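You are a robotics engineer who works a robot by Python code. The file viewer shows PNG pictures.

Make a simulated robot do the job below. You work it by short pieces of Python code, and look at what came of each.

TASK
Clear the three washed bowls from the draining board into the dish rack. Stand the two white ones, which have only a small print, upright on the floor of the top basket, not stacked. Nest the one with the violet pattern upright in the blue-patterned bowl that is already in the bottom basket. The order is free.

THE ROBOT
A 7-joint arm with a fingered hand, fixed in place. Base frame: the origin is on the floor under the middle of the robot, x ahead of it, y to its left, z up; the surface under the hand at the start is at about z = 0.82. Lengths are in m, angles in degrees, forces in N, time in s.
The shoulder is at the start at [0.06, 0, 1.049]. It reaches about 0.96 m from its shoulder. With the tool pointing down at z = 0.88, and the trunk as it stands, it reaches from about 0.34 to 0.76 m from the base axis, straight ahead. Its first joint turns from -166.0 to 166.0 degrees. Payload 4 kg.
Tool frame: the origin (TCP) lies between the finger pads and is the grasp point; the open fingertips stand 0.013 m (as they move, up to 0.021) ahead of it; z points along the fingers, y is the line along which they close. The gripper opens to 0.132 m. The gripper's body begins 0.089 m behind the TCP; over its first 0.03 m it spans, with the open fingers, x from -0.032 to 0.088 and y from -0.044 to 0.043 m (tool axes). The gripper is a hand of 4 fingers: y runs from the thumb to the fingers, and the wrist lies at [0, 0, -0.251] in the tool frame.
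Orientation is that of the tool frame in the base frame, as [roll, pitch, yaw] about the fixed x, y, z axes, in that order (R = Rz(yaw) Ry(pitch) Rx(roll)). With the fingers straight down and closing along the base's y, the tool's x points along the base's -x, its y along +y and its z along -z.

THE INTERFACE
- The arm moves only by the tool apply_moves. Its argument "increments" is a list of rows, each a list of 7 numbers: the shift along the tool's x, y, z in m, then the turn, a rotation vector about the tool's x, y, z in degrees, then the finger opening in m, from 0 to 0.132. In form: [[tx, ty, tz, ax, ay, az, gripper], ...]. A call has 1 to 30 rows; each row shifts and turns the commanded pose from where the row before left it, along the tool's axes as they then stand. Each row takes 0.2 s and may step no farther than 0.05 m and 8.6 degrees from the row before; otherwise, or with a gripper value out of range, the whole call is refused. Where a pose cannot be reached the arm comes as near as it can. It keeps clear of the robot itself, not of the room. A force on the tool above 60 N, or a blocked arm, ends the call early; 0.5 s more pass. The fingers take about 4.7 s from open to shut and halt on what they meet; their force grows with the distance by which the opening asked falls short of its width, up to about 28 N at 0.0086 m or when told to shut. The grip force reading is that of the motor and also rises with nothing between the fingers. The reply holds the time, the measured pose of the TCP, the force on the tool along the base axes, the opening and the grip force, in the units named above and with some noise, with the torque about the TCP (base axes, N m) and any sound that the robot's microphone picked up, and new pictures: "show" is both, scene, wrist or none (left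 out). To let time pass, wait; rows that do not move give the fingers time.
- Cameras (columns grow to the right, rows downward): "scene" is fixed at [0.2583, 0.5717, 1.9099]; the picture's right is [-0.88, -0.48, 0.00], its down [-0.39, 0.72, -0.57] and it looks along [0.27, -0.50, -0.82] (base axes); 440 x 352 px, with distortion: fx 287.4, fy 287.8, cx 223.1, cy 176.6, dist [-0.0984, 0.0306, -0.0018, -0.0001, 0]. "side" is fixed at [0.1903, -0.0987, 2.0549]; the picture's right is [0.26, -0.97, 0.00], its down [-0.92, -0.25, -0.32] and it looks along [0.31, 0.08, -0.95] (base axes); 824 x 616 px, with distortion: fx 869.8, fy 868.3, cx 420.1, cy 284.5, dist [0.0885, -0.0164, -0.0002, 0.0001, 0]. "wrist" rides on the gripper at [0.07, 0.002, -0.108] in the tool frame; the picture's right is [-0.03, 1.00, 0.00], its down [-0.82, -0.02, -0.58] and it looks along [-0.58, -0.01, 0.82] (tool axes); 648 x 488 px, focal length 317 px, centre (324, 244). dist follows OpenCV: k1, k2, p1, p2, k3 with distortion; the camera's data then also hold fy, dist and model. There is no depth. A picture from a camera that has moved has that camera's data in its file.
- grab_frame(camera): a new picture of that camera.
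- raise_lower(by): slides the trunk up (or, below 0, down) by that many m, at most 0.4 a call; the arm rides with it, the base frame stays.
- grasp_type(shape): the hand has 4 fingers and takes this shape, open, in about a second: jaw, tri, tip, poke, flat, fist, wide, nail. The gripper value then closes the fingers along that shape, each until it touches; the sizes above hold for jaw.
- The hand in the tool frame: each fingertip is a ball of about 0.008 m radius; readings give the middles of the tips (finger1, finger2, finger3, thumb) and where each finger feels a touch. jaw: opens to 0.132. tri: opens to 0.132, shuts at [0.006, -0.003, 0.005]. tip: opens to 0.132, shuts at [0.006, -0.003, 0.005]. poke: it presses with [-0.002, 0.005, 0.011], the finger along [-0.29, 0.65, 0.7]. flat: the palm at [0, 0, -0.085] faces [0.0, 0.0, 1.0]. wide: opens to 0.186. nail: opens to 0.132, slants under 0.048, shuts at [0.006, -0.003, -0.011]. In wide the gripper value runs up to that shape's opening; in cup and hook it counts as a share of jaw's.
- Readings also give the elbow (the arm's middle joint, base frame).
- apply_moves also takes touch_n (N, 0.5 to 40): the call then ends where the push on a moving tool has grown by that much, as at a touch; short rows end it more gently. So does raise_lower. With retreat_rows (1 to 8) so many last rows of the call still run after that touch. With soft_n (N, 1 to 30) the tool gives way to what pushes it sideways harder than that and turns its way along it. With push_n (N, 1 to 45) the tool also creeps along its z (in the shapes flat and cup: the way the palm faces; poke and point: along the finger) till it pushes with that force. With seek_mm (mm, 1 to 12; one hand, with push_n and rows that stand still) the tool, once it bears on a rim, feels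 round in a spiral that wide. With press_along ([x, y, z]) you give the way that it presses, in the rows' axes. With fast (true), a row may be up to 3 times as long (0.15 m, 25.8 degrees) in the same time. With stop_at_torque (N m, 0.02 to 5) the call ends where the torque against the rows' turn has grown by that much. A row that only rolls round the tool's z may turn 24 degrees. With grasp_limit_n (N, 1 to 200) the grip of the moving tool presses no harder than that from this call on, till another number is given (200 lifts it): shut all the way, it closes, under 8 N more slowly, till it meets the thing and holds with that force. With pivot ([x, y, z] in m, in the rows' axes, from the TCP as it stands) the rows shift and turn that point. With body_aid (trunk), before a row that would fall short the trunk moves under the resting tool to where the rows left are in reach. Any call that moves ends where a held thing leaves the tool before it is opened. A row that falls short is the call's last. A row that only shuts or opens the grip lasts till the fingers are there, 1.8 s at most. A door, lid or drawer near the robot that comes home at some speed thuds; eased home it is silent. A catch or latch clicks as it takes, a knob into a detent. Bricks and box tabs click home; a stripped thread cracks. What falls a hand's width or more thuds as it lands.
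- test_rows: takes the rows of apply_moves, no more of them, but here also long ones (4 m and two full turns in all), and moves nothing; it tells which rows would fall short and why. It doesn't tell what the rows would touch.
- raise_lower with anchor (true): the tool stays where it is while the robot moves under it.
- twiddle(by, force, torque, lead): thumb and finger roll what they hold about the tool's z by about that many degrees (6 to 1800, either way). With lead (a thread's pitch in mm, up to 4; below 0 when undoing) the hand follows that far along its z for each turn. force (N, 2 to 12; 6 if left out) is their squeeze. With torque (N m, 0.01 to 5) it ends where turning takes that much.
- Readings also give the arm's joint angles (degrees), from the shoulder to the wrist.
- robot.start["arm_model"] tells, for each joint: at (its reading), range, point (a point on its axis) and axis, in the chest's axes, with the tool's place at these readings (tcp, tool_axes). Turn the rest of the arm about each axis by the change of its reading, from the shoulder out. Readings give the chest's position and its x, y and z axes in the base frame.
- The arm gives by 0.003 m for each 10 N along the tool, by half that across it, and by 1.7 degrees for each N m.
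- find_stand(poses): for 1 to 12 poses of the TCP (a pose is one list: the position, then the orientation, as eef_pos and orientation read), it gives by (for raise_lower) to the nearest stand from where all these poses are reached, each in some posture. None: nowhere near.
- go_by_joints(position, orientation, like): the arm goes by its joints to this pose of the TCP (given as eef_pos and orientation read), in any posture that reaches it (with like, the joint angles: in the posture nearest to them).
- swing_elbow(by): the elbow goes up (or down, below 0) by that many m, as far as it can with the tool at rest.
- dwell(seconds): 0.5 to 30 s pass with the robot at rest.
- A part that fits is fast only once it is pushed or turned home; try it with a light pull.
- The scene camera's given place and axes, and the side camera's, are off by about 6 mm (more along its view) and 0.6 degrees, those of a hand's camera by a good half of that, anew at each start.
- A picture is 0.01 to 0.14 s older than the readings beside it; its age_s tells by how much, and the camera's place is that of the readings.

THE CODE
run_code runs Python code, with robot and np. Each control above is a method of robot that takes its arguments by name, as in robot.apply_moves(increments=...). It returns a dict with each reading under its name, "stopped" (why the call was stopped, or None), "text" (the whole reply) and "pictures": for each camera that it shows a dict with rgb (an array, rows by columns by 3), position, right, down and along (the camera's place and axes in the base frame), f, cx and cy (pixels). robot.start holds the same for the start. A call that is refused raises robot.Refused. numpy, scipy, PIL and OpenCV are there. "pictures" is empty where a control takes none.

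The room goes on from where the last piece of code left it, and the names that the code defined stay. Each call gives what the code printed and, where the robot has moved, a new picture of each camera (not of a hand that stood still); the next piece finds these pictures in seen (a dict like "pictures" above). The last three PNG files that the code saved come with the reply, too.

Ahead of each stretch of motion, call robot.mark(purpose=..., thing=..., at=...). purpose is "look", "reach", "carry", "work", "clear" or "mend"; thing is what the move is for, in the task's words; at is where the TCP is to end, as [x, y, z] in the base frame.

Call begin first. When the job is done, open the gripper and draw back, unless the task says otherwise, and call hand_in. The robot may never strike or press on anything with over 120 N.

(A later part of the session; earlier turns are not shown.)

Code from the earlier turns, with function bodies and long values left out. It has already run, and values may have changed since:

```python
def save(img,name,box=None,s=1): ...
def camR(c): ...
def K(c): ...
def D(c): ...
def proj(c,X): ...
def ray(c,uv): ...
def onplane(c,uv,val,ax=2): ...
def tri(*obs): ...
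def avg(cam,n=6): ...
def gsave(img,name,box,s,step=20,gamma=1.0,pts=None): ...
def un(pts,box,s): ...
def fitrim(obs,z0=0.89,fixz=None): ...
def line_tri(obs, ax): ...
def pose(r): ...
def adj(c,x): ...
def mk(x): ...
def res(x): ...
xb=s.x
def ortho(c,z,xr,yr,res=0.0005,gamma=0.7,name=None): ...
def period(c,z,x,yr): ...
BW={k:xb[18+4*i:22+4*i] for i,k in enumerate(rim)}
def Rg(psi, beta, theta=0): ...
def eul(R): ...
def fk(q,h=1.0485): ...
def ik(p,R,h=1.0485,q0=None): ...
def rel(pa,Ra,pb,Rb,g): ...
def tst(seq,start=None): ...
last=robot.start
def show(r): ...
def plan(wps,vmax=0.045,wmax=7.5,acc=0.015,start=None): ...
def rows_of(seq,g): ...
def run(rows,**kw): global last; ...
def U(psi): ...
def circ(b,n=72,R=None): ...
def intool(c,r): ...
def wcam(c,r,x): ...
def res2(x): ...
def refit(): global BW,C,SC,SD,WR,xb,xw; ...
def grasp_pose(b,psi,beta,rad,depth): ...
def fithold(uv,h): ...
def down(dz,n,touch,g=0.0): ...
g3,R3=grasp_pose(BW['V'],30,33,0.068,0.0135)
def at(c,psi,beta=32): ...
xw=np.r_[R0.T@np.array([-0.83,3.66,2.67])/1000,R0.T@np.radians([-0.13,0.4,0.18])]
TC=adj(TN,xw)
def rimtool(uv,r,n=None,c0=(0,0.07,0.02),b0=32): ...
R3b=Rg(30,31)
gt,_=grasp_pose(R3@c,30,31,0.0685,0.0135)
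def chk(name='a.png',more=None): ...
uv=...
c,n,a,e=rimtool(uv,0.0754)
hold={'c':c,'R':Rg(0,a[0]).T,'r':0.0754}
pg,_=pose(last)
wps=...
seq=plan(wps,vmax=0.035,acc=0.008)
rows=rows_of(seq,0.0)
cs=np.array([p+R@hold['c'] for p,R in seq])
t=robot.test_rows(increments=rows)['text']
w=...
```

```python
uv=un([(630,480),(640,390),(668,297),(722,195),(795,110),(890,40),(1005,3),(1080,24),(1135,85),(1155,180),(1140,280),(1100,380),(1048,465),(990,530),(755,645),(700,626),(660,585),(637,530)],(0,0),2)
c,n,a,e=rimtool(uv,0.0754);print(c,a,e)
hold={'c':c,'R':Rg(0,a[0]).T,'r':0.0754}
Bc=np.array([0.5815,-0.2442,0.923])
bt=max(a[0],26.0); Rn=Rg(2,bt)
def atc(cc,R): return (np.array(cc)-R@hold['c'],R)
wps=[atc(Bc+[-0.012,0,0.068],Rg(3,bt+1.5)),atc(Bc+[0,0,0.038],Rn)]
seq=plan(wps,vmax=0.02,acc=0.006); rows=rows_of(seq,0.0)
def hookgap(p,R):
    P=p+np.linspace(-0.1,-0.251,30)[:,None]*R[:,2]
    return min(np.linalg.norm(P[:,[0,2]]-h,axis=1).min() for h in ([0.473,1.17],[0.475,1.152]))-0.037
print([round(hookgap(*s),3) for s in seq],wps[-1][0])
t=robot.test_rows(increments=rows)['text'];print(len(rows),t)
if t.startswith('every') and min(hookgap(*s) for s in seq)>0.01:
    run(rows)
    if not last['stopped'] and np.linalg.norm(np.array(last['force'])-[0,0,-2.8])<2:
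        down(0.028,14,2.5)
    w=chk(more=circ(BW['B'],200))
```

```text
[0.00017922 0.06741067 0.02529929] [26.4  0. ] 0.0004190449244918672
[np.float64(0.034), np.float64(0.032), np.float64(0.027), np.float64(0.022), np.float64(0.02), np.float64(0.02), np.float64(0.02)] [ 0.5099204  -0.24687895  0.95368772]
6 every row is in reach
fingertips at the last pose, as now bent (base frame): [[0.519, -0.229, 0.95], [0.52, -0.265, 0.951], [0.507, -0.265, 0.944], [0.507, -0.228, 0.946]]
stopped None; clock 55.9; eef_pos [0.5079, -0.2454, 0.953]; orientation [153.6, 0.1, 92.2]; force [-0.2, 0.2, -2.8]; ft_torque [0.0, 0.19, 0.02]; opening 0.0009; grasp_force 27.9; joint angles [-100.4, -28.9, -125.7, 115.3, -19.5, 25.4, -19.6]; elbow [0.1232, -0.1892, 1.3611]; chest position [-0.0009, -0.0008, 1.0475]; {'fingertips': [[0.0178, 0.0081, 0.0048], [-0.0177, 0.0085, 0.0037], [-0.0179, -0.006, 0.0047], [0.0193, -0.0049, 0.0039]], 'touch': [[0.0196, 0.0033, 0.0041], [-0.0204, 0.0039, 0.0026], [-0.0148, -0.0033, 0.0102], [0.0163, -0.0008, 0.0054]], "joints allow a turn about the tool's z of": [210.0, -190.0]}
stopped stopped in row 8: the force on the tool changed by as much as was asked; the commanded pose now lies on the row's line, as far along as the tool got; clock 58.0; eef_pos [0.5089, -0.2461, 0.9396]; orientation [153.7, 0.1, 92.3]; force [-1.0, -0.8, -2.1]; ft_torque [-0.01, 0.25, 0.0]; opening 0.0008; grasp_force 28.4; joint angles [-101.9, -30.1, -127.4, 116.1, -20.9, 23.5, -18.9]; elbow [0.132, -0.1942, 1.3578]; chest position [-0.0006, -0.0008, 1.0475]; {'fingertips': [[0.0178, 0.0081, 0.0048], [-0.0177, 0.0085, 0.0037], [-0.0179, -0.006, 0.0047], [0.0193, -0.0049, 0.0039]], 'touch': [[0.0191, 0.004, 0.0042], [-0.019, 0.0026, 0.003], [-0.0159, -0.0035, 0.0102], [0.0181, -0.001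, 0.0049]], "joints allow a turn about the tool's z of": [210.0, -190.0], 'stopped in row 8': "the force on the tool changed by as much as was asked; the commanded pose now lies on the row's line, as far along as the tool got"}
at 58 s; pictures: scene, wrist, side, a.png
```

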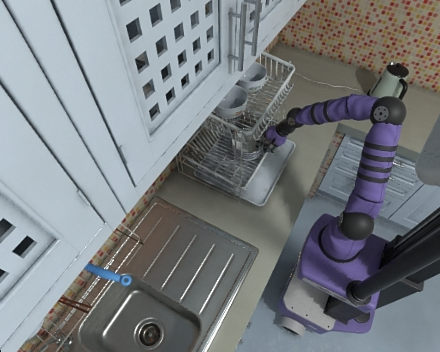

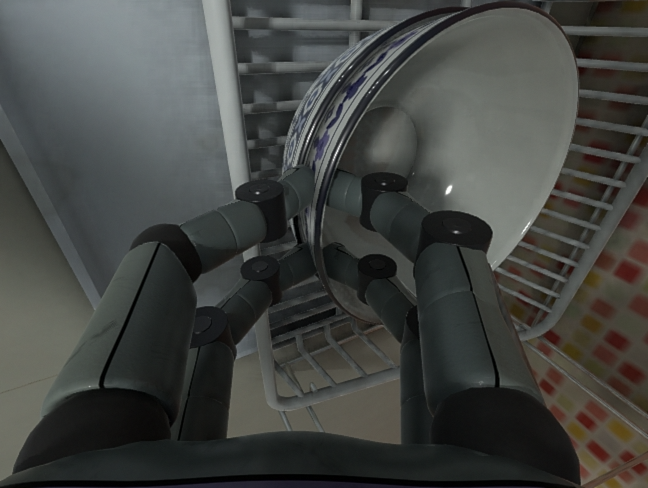

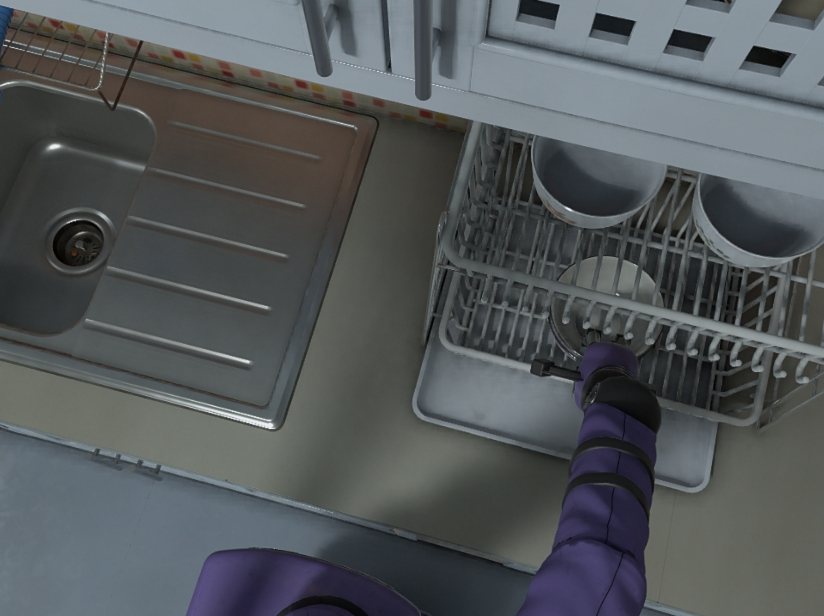

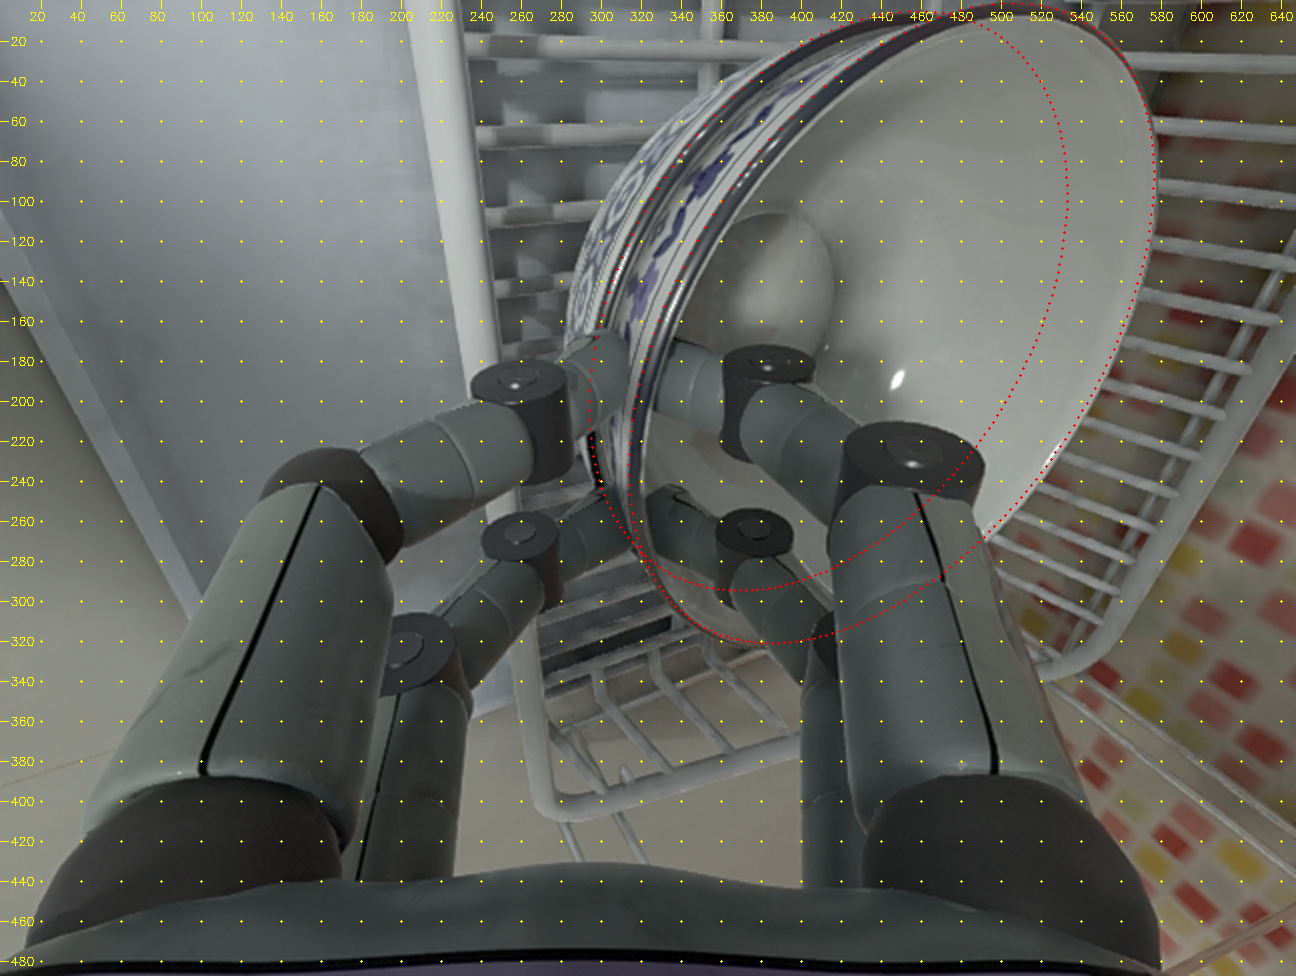

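```python
robot.mark(purpose='clear',thing='violet-patterned bowl',at=[0.40,-0.26,1.02])
run([[0,0,0,0,0,0,0.026]])
print(last['text'])
w=chk(more=circ(BW['B'],200))
```

```text
stopped None; clock 60.1; eef_pos [0.51, -0.2476, 0.9388]; orientation [153.7, 0.1, 92.3]; force [-0.3, -0.1, 0.1]; ft_torque [-0.01, -0.02, -0.01]; opening 0.0245; grasp_force 0.1; joint angles [-102.0, -30.3, -127.5, 115.8, -21.1, 23.7, -18.8]; elbow [0.1316, -0.1955, 1.3544]; chest position [0.0006, -0.001, 1.048]; {'mean force': [-0.23, -0.18, 0.07], 'fingertips': [[0.0176, 0.0208, 0.0047], [-0.0181, 0.0214, 0.0063], [-0.0189, -0.0225, 0.0057], [0.0182, -0.0196, 0.0043]], "joints allow a turn about the tool's z of": [210.0, -190.0]}
clock: 60.1
eef_pos: [0.51, -0.2476, 0.9388]
orientation: [153.7, 0.1, 92.3]
force: [-0.3, -0.1, 0.1]
mean force: [-0.23, -0.18, 0.07]
ft_torque: [-0.01, -0.02, -0.01]
opening: 0.0245
grasp_force: 0.1
shape: jaw
fingertips: [[0.0176, 0.0208, 0.0047], [-0.0181, 0.0214, 0.0063], [-0.0189, -0.0225, 0.0057], [0.0182, -0.0196, 0.0043]]
joint angles: [-102.0, -30.3, -127.5, 115.8, -21.1, 23.7, -18.8]
elbow: [0.1316, -0.1955, 1.3544]
joints allow a turn about the tool's z of: [210.0, -190.0]
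trunk travel left (down, up): [-0.493, 0.097]
chest position: [0.0006, -0.001, 1.048]
chest axes: [[1.0, -0.0004, -0.0003], [0.0004, 1.0, 0.0001], [0.0003, -0.0001, 1.0]]
at 60 s; pictures: scene, wrist, side, a.png
```

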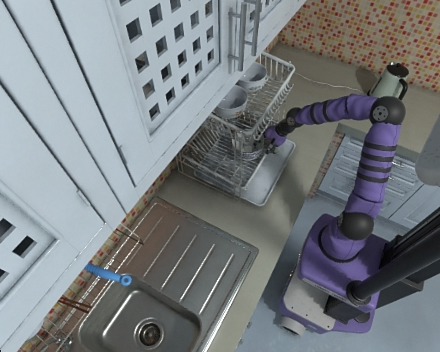

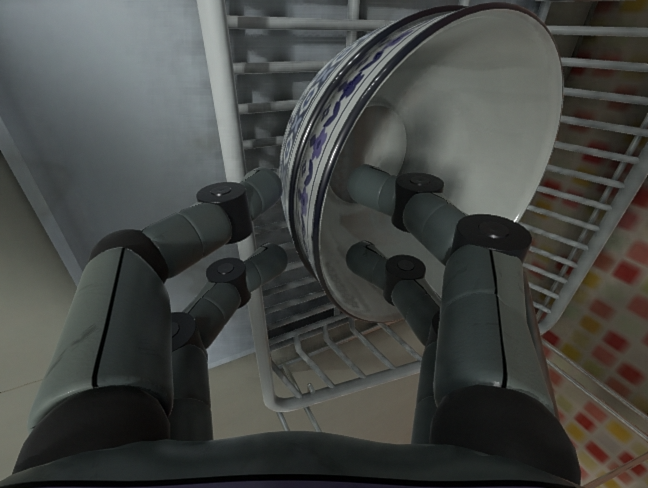

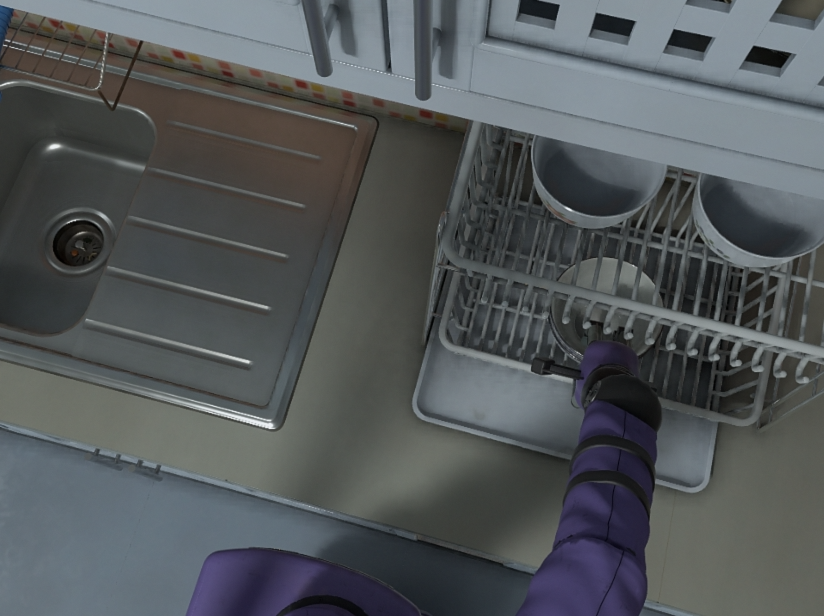

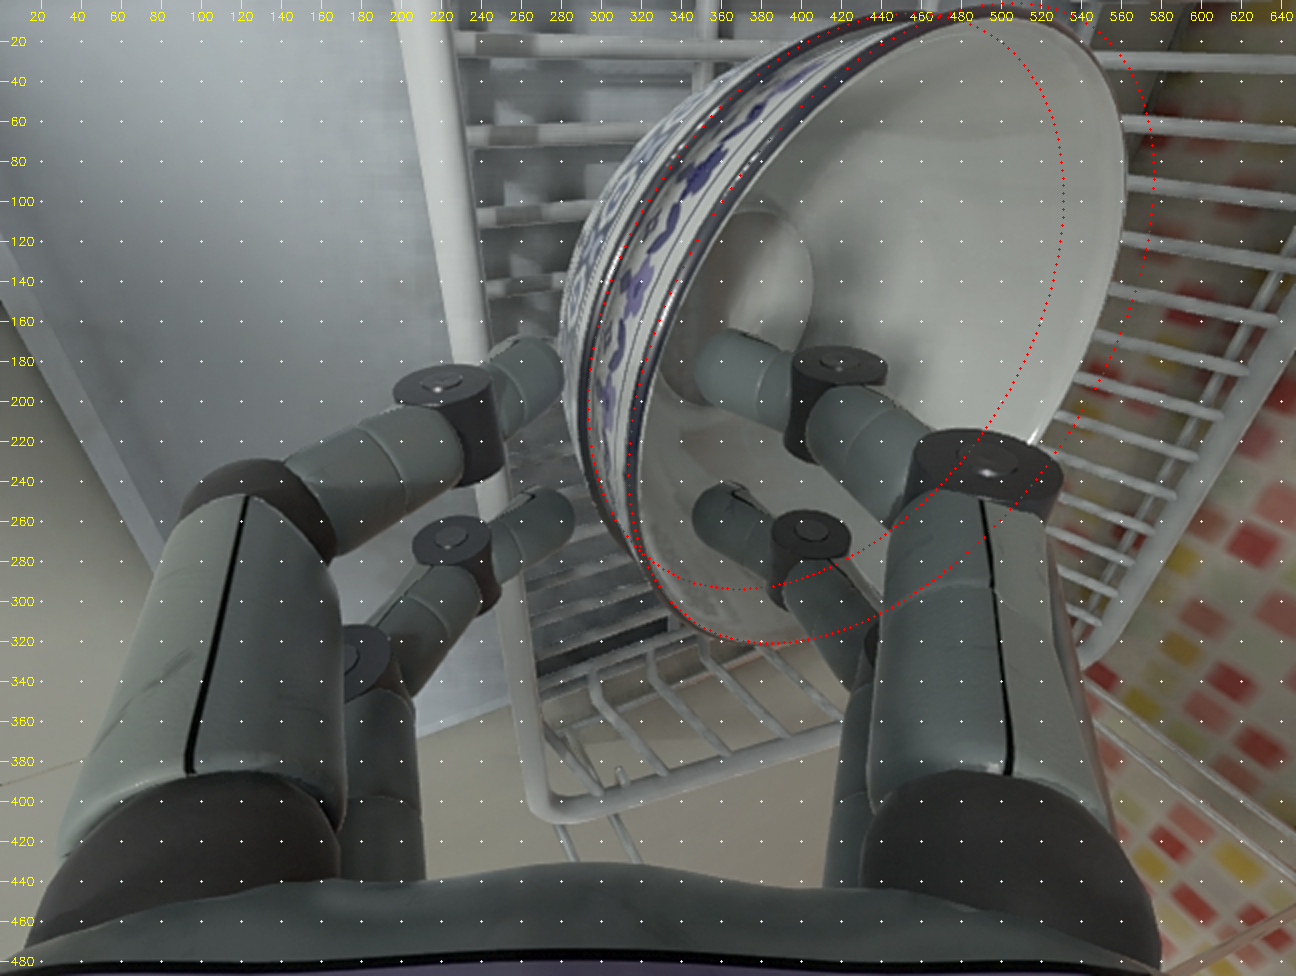

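```python
uv=un([(623,480),(633,390),(662,297),(716,195),(790,108),(880,40),(990,4),(1060,26),(1108,85),(1127,170),(1112,275),(1075,380),(1042,440),(760,643),(700,625),(655,585),(630,530)],(0,0),2)
c,n,a,e=rimtool(uv,0.0754);p,R=pose(last);print(p+R@c,np.degrees(np.arccos((R@n)[2])),e)
wps=[(p+[-0.008,0,0.03],Rg(2,27)),(p+[-0.05,-0.003,0.06],Rg(3,28)),([0.385,-0.26,1.03],Rg(5,28))]
seq=plan(wps,vmax=0.025,acc=0.007); g=np.full(len(seq)-1,0.07); g[:2]=0.026; rows=rows_of(seq,g)
print([round(float(hookgap(*s)),3) for s in seq])
t=robot.test_rows(increments=rows)['text'];print(len(rows),t)
if t.startswith('every') and min(hookgap(*s) for s in seq)>0.01:
    run(rows)
    sF=adj(avg('side'),xb[6:12]); cF=avg('scene'); wF=avg('wrist',3)
    gsave(sF['rgb'],'a.png',(400,90,824,510),3,20,0.7)
    gsave(cF['rgb'],'b.png',(160,40,320,210),7,10)
    gsave(wF['rgb'],'c.png',(0,0,648,488),2,20,0.7,proj(wcam(wF,last,xw),circ(BW['B'],100)))
```

```text
[ 0.58072792 -0.2447336   0.94278761] 2.4014674268908798 0.0003040033104503793
[0.026, 0.024, 0.022, 0.023, 0.034, 0.048, 0.06, 0.074, 0.088, 0.098, 0.104]
10 every row is in reach
fingertips at the last pose, as now bent (base frame): [[0.404, -0.239, 1.035], [0.408, -0.275, 1.034], [0.37, -0.278, 1.014], [0.368, -0.242, 1.016]]
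stopped None; clock 62.5; eef_pos [0.3852, -0.2595, 1.0307]; orientation [151.9, -0.2, 94.8]; force [0.4, 0.4, -0.3]; ft_torque [0.01, 0.0, -0.02]; opening 0.0701; grasp_force 0.1; joint angles [-50.0, -24.0, -87.5, 124.1, -6.5, 36.7, -41.6]; elbow [-0.0061, -0.1385, 1.3884]; chest position [0.0003, -0.0008, 1.0481]; {'fingertips': [[0.0183, 0.0429, 0.006], [-0.0182, 0.0421, 0.0057], [-0.0177, -0.0434, 0.0057], [0.0175, -0.0431, 0.0055]], "joints allow a turn about the tool's z of": [250.0, -190.0]}
at 62 s; pictures: scene, wrist, side, a.png, b.png, c.png
```

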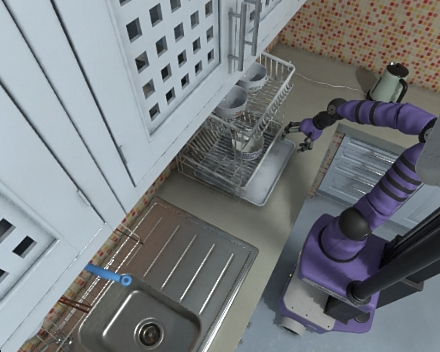

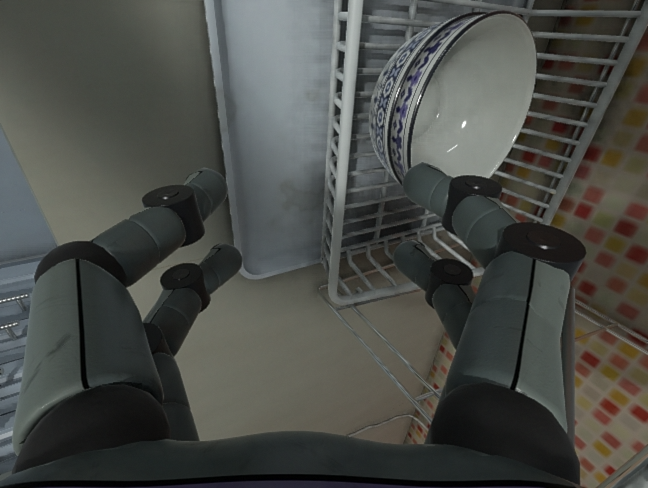

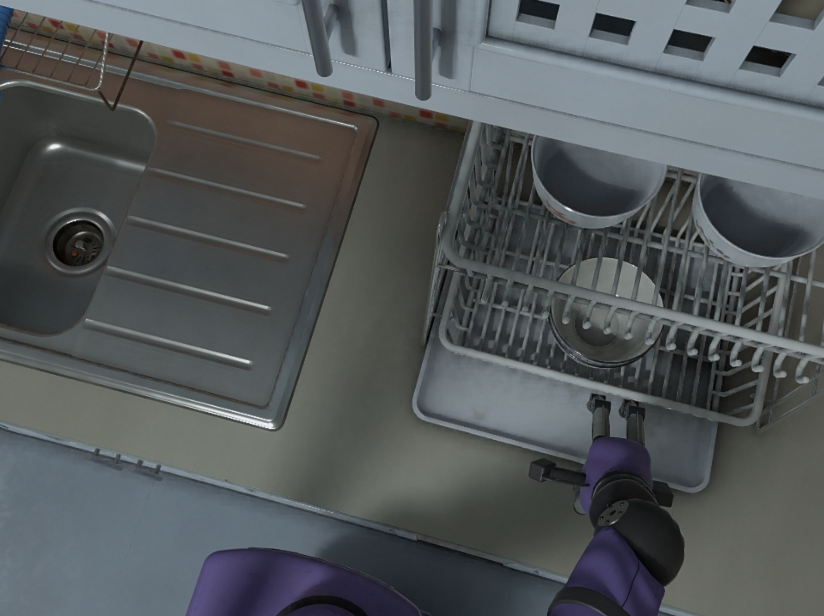

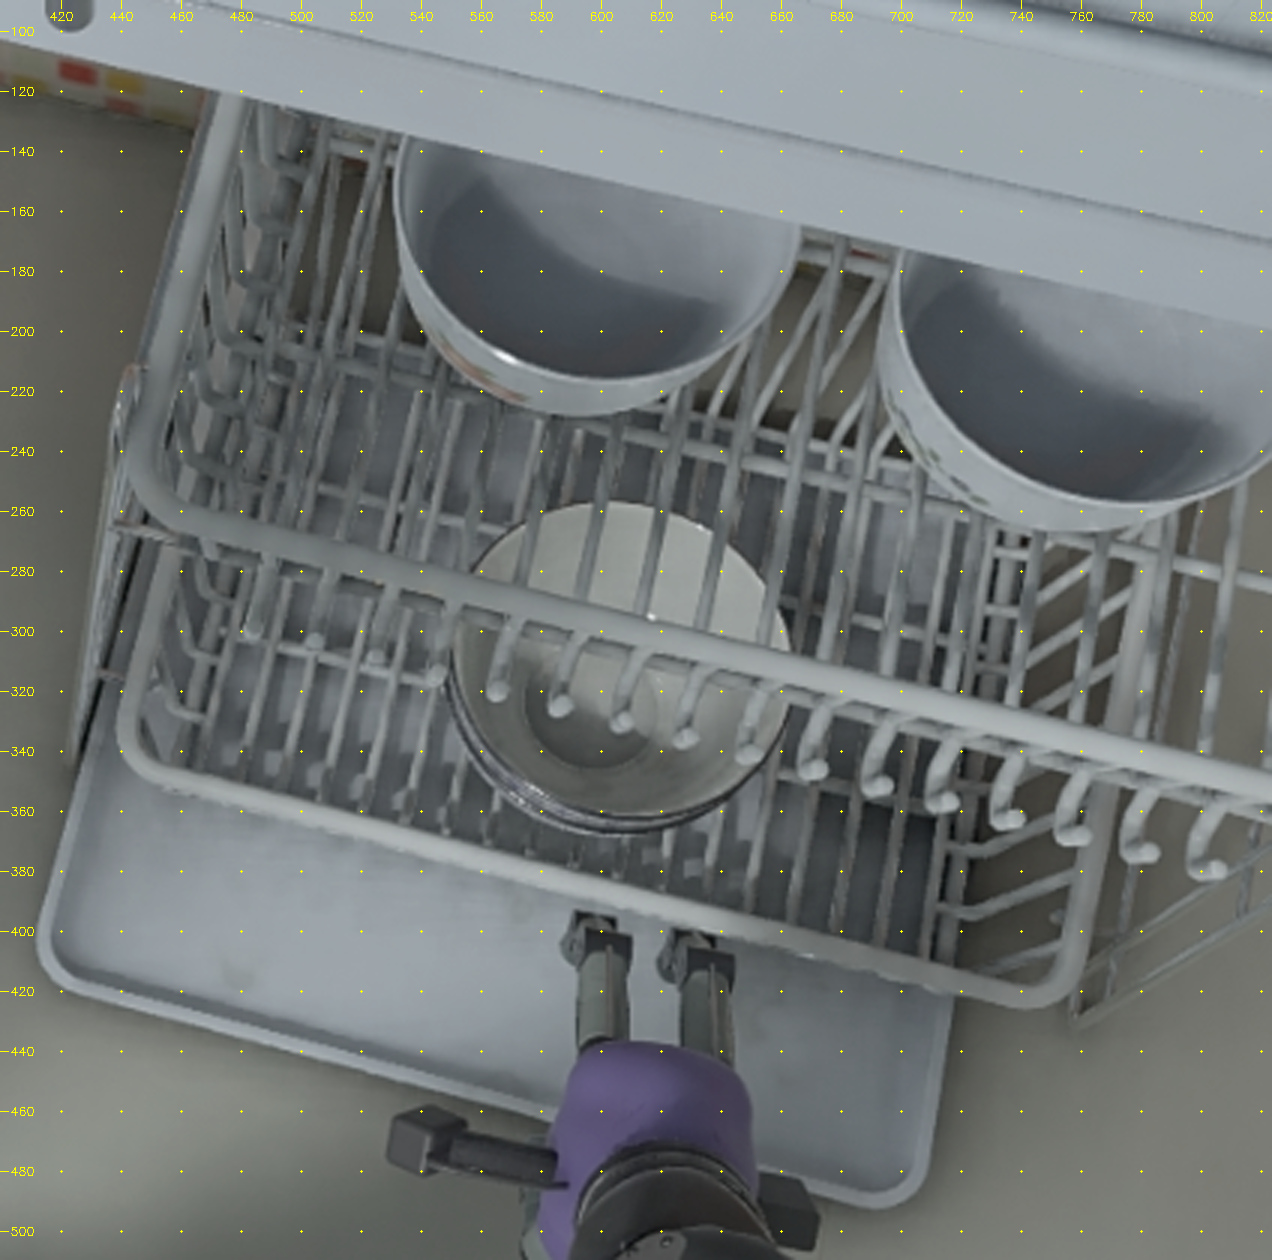

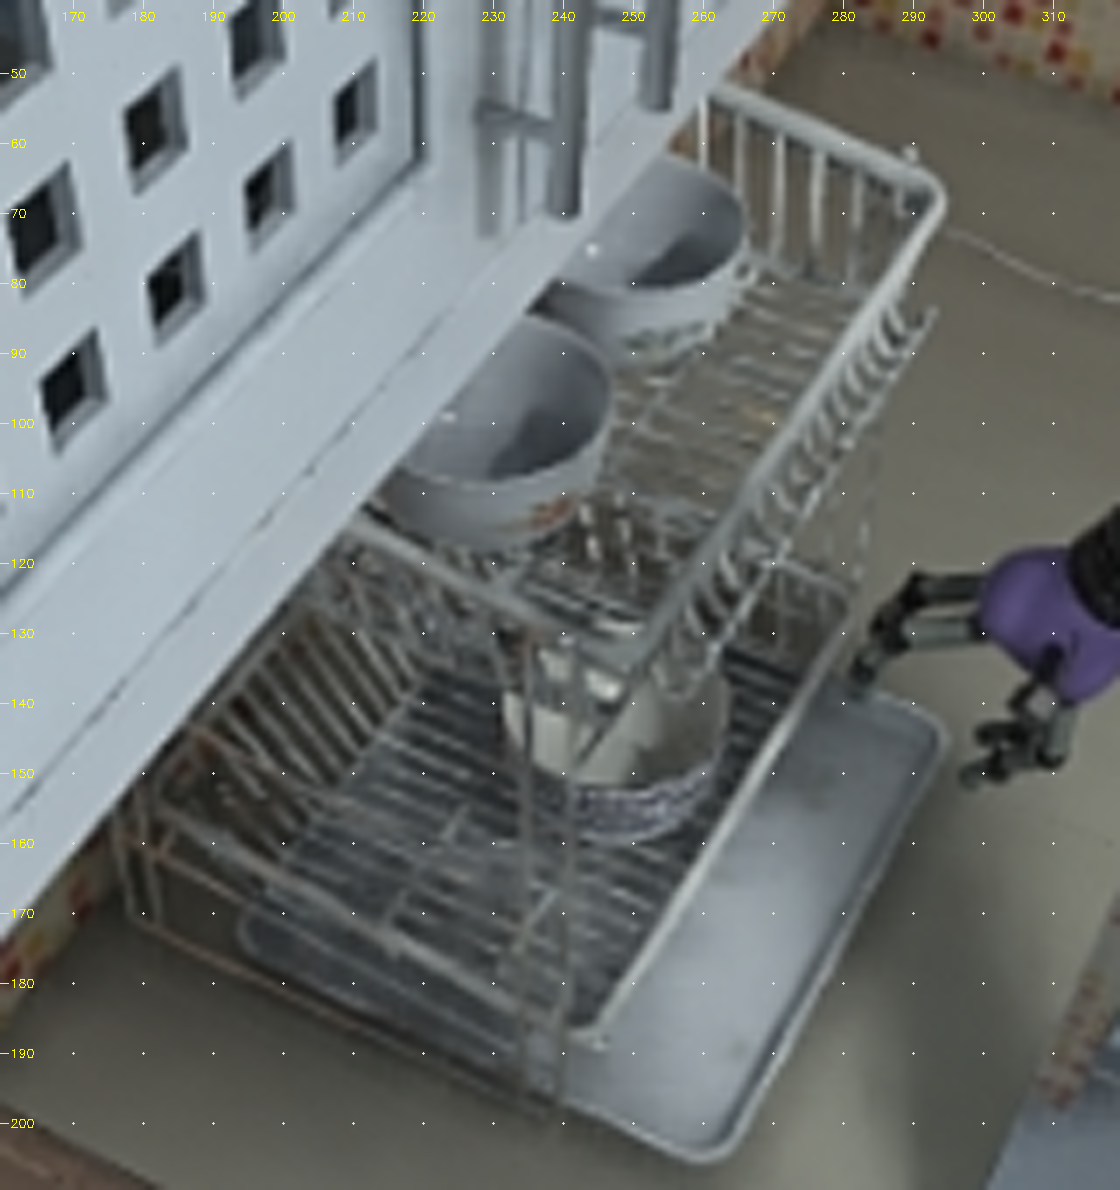

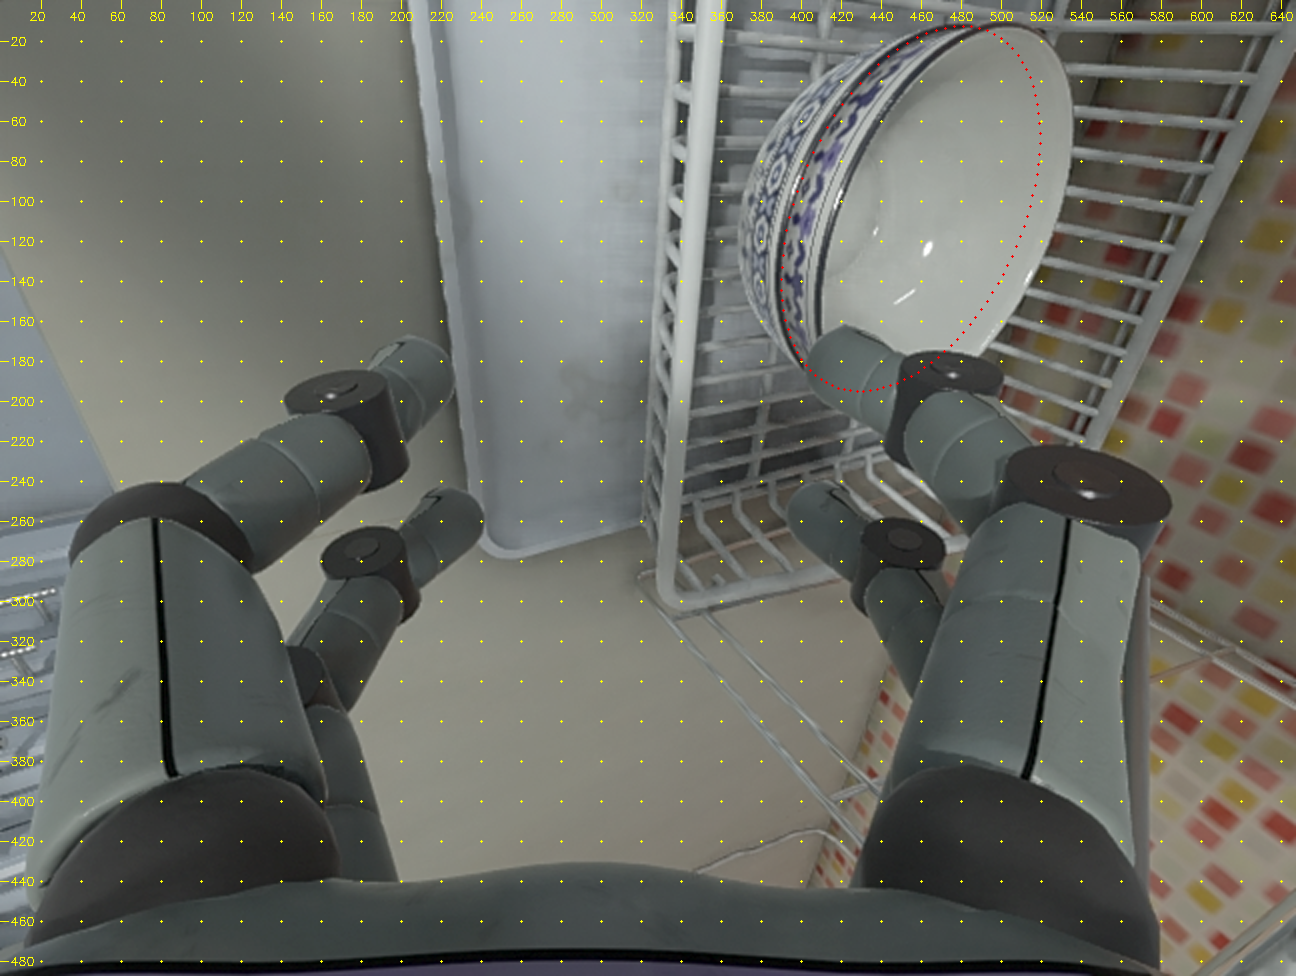

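Request:
hand_in()

```text
Handed in.
```

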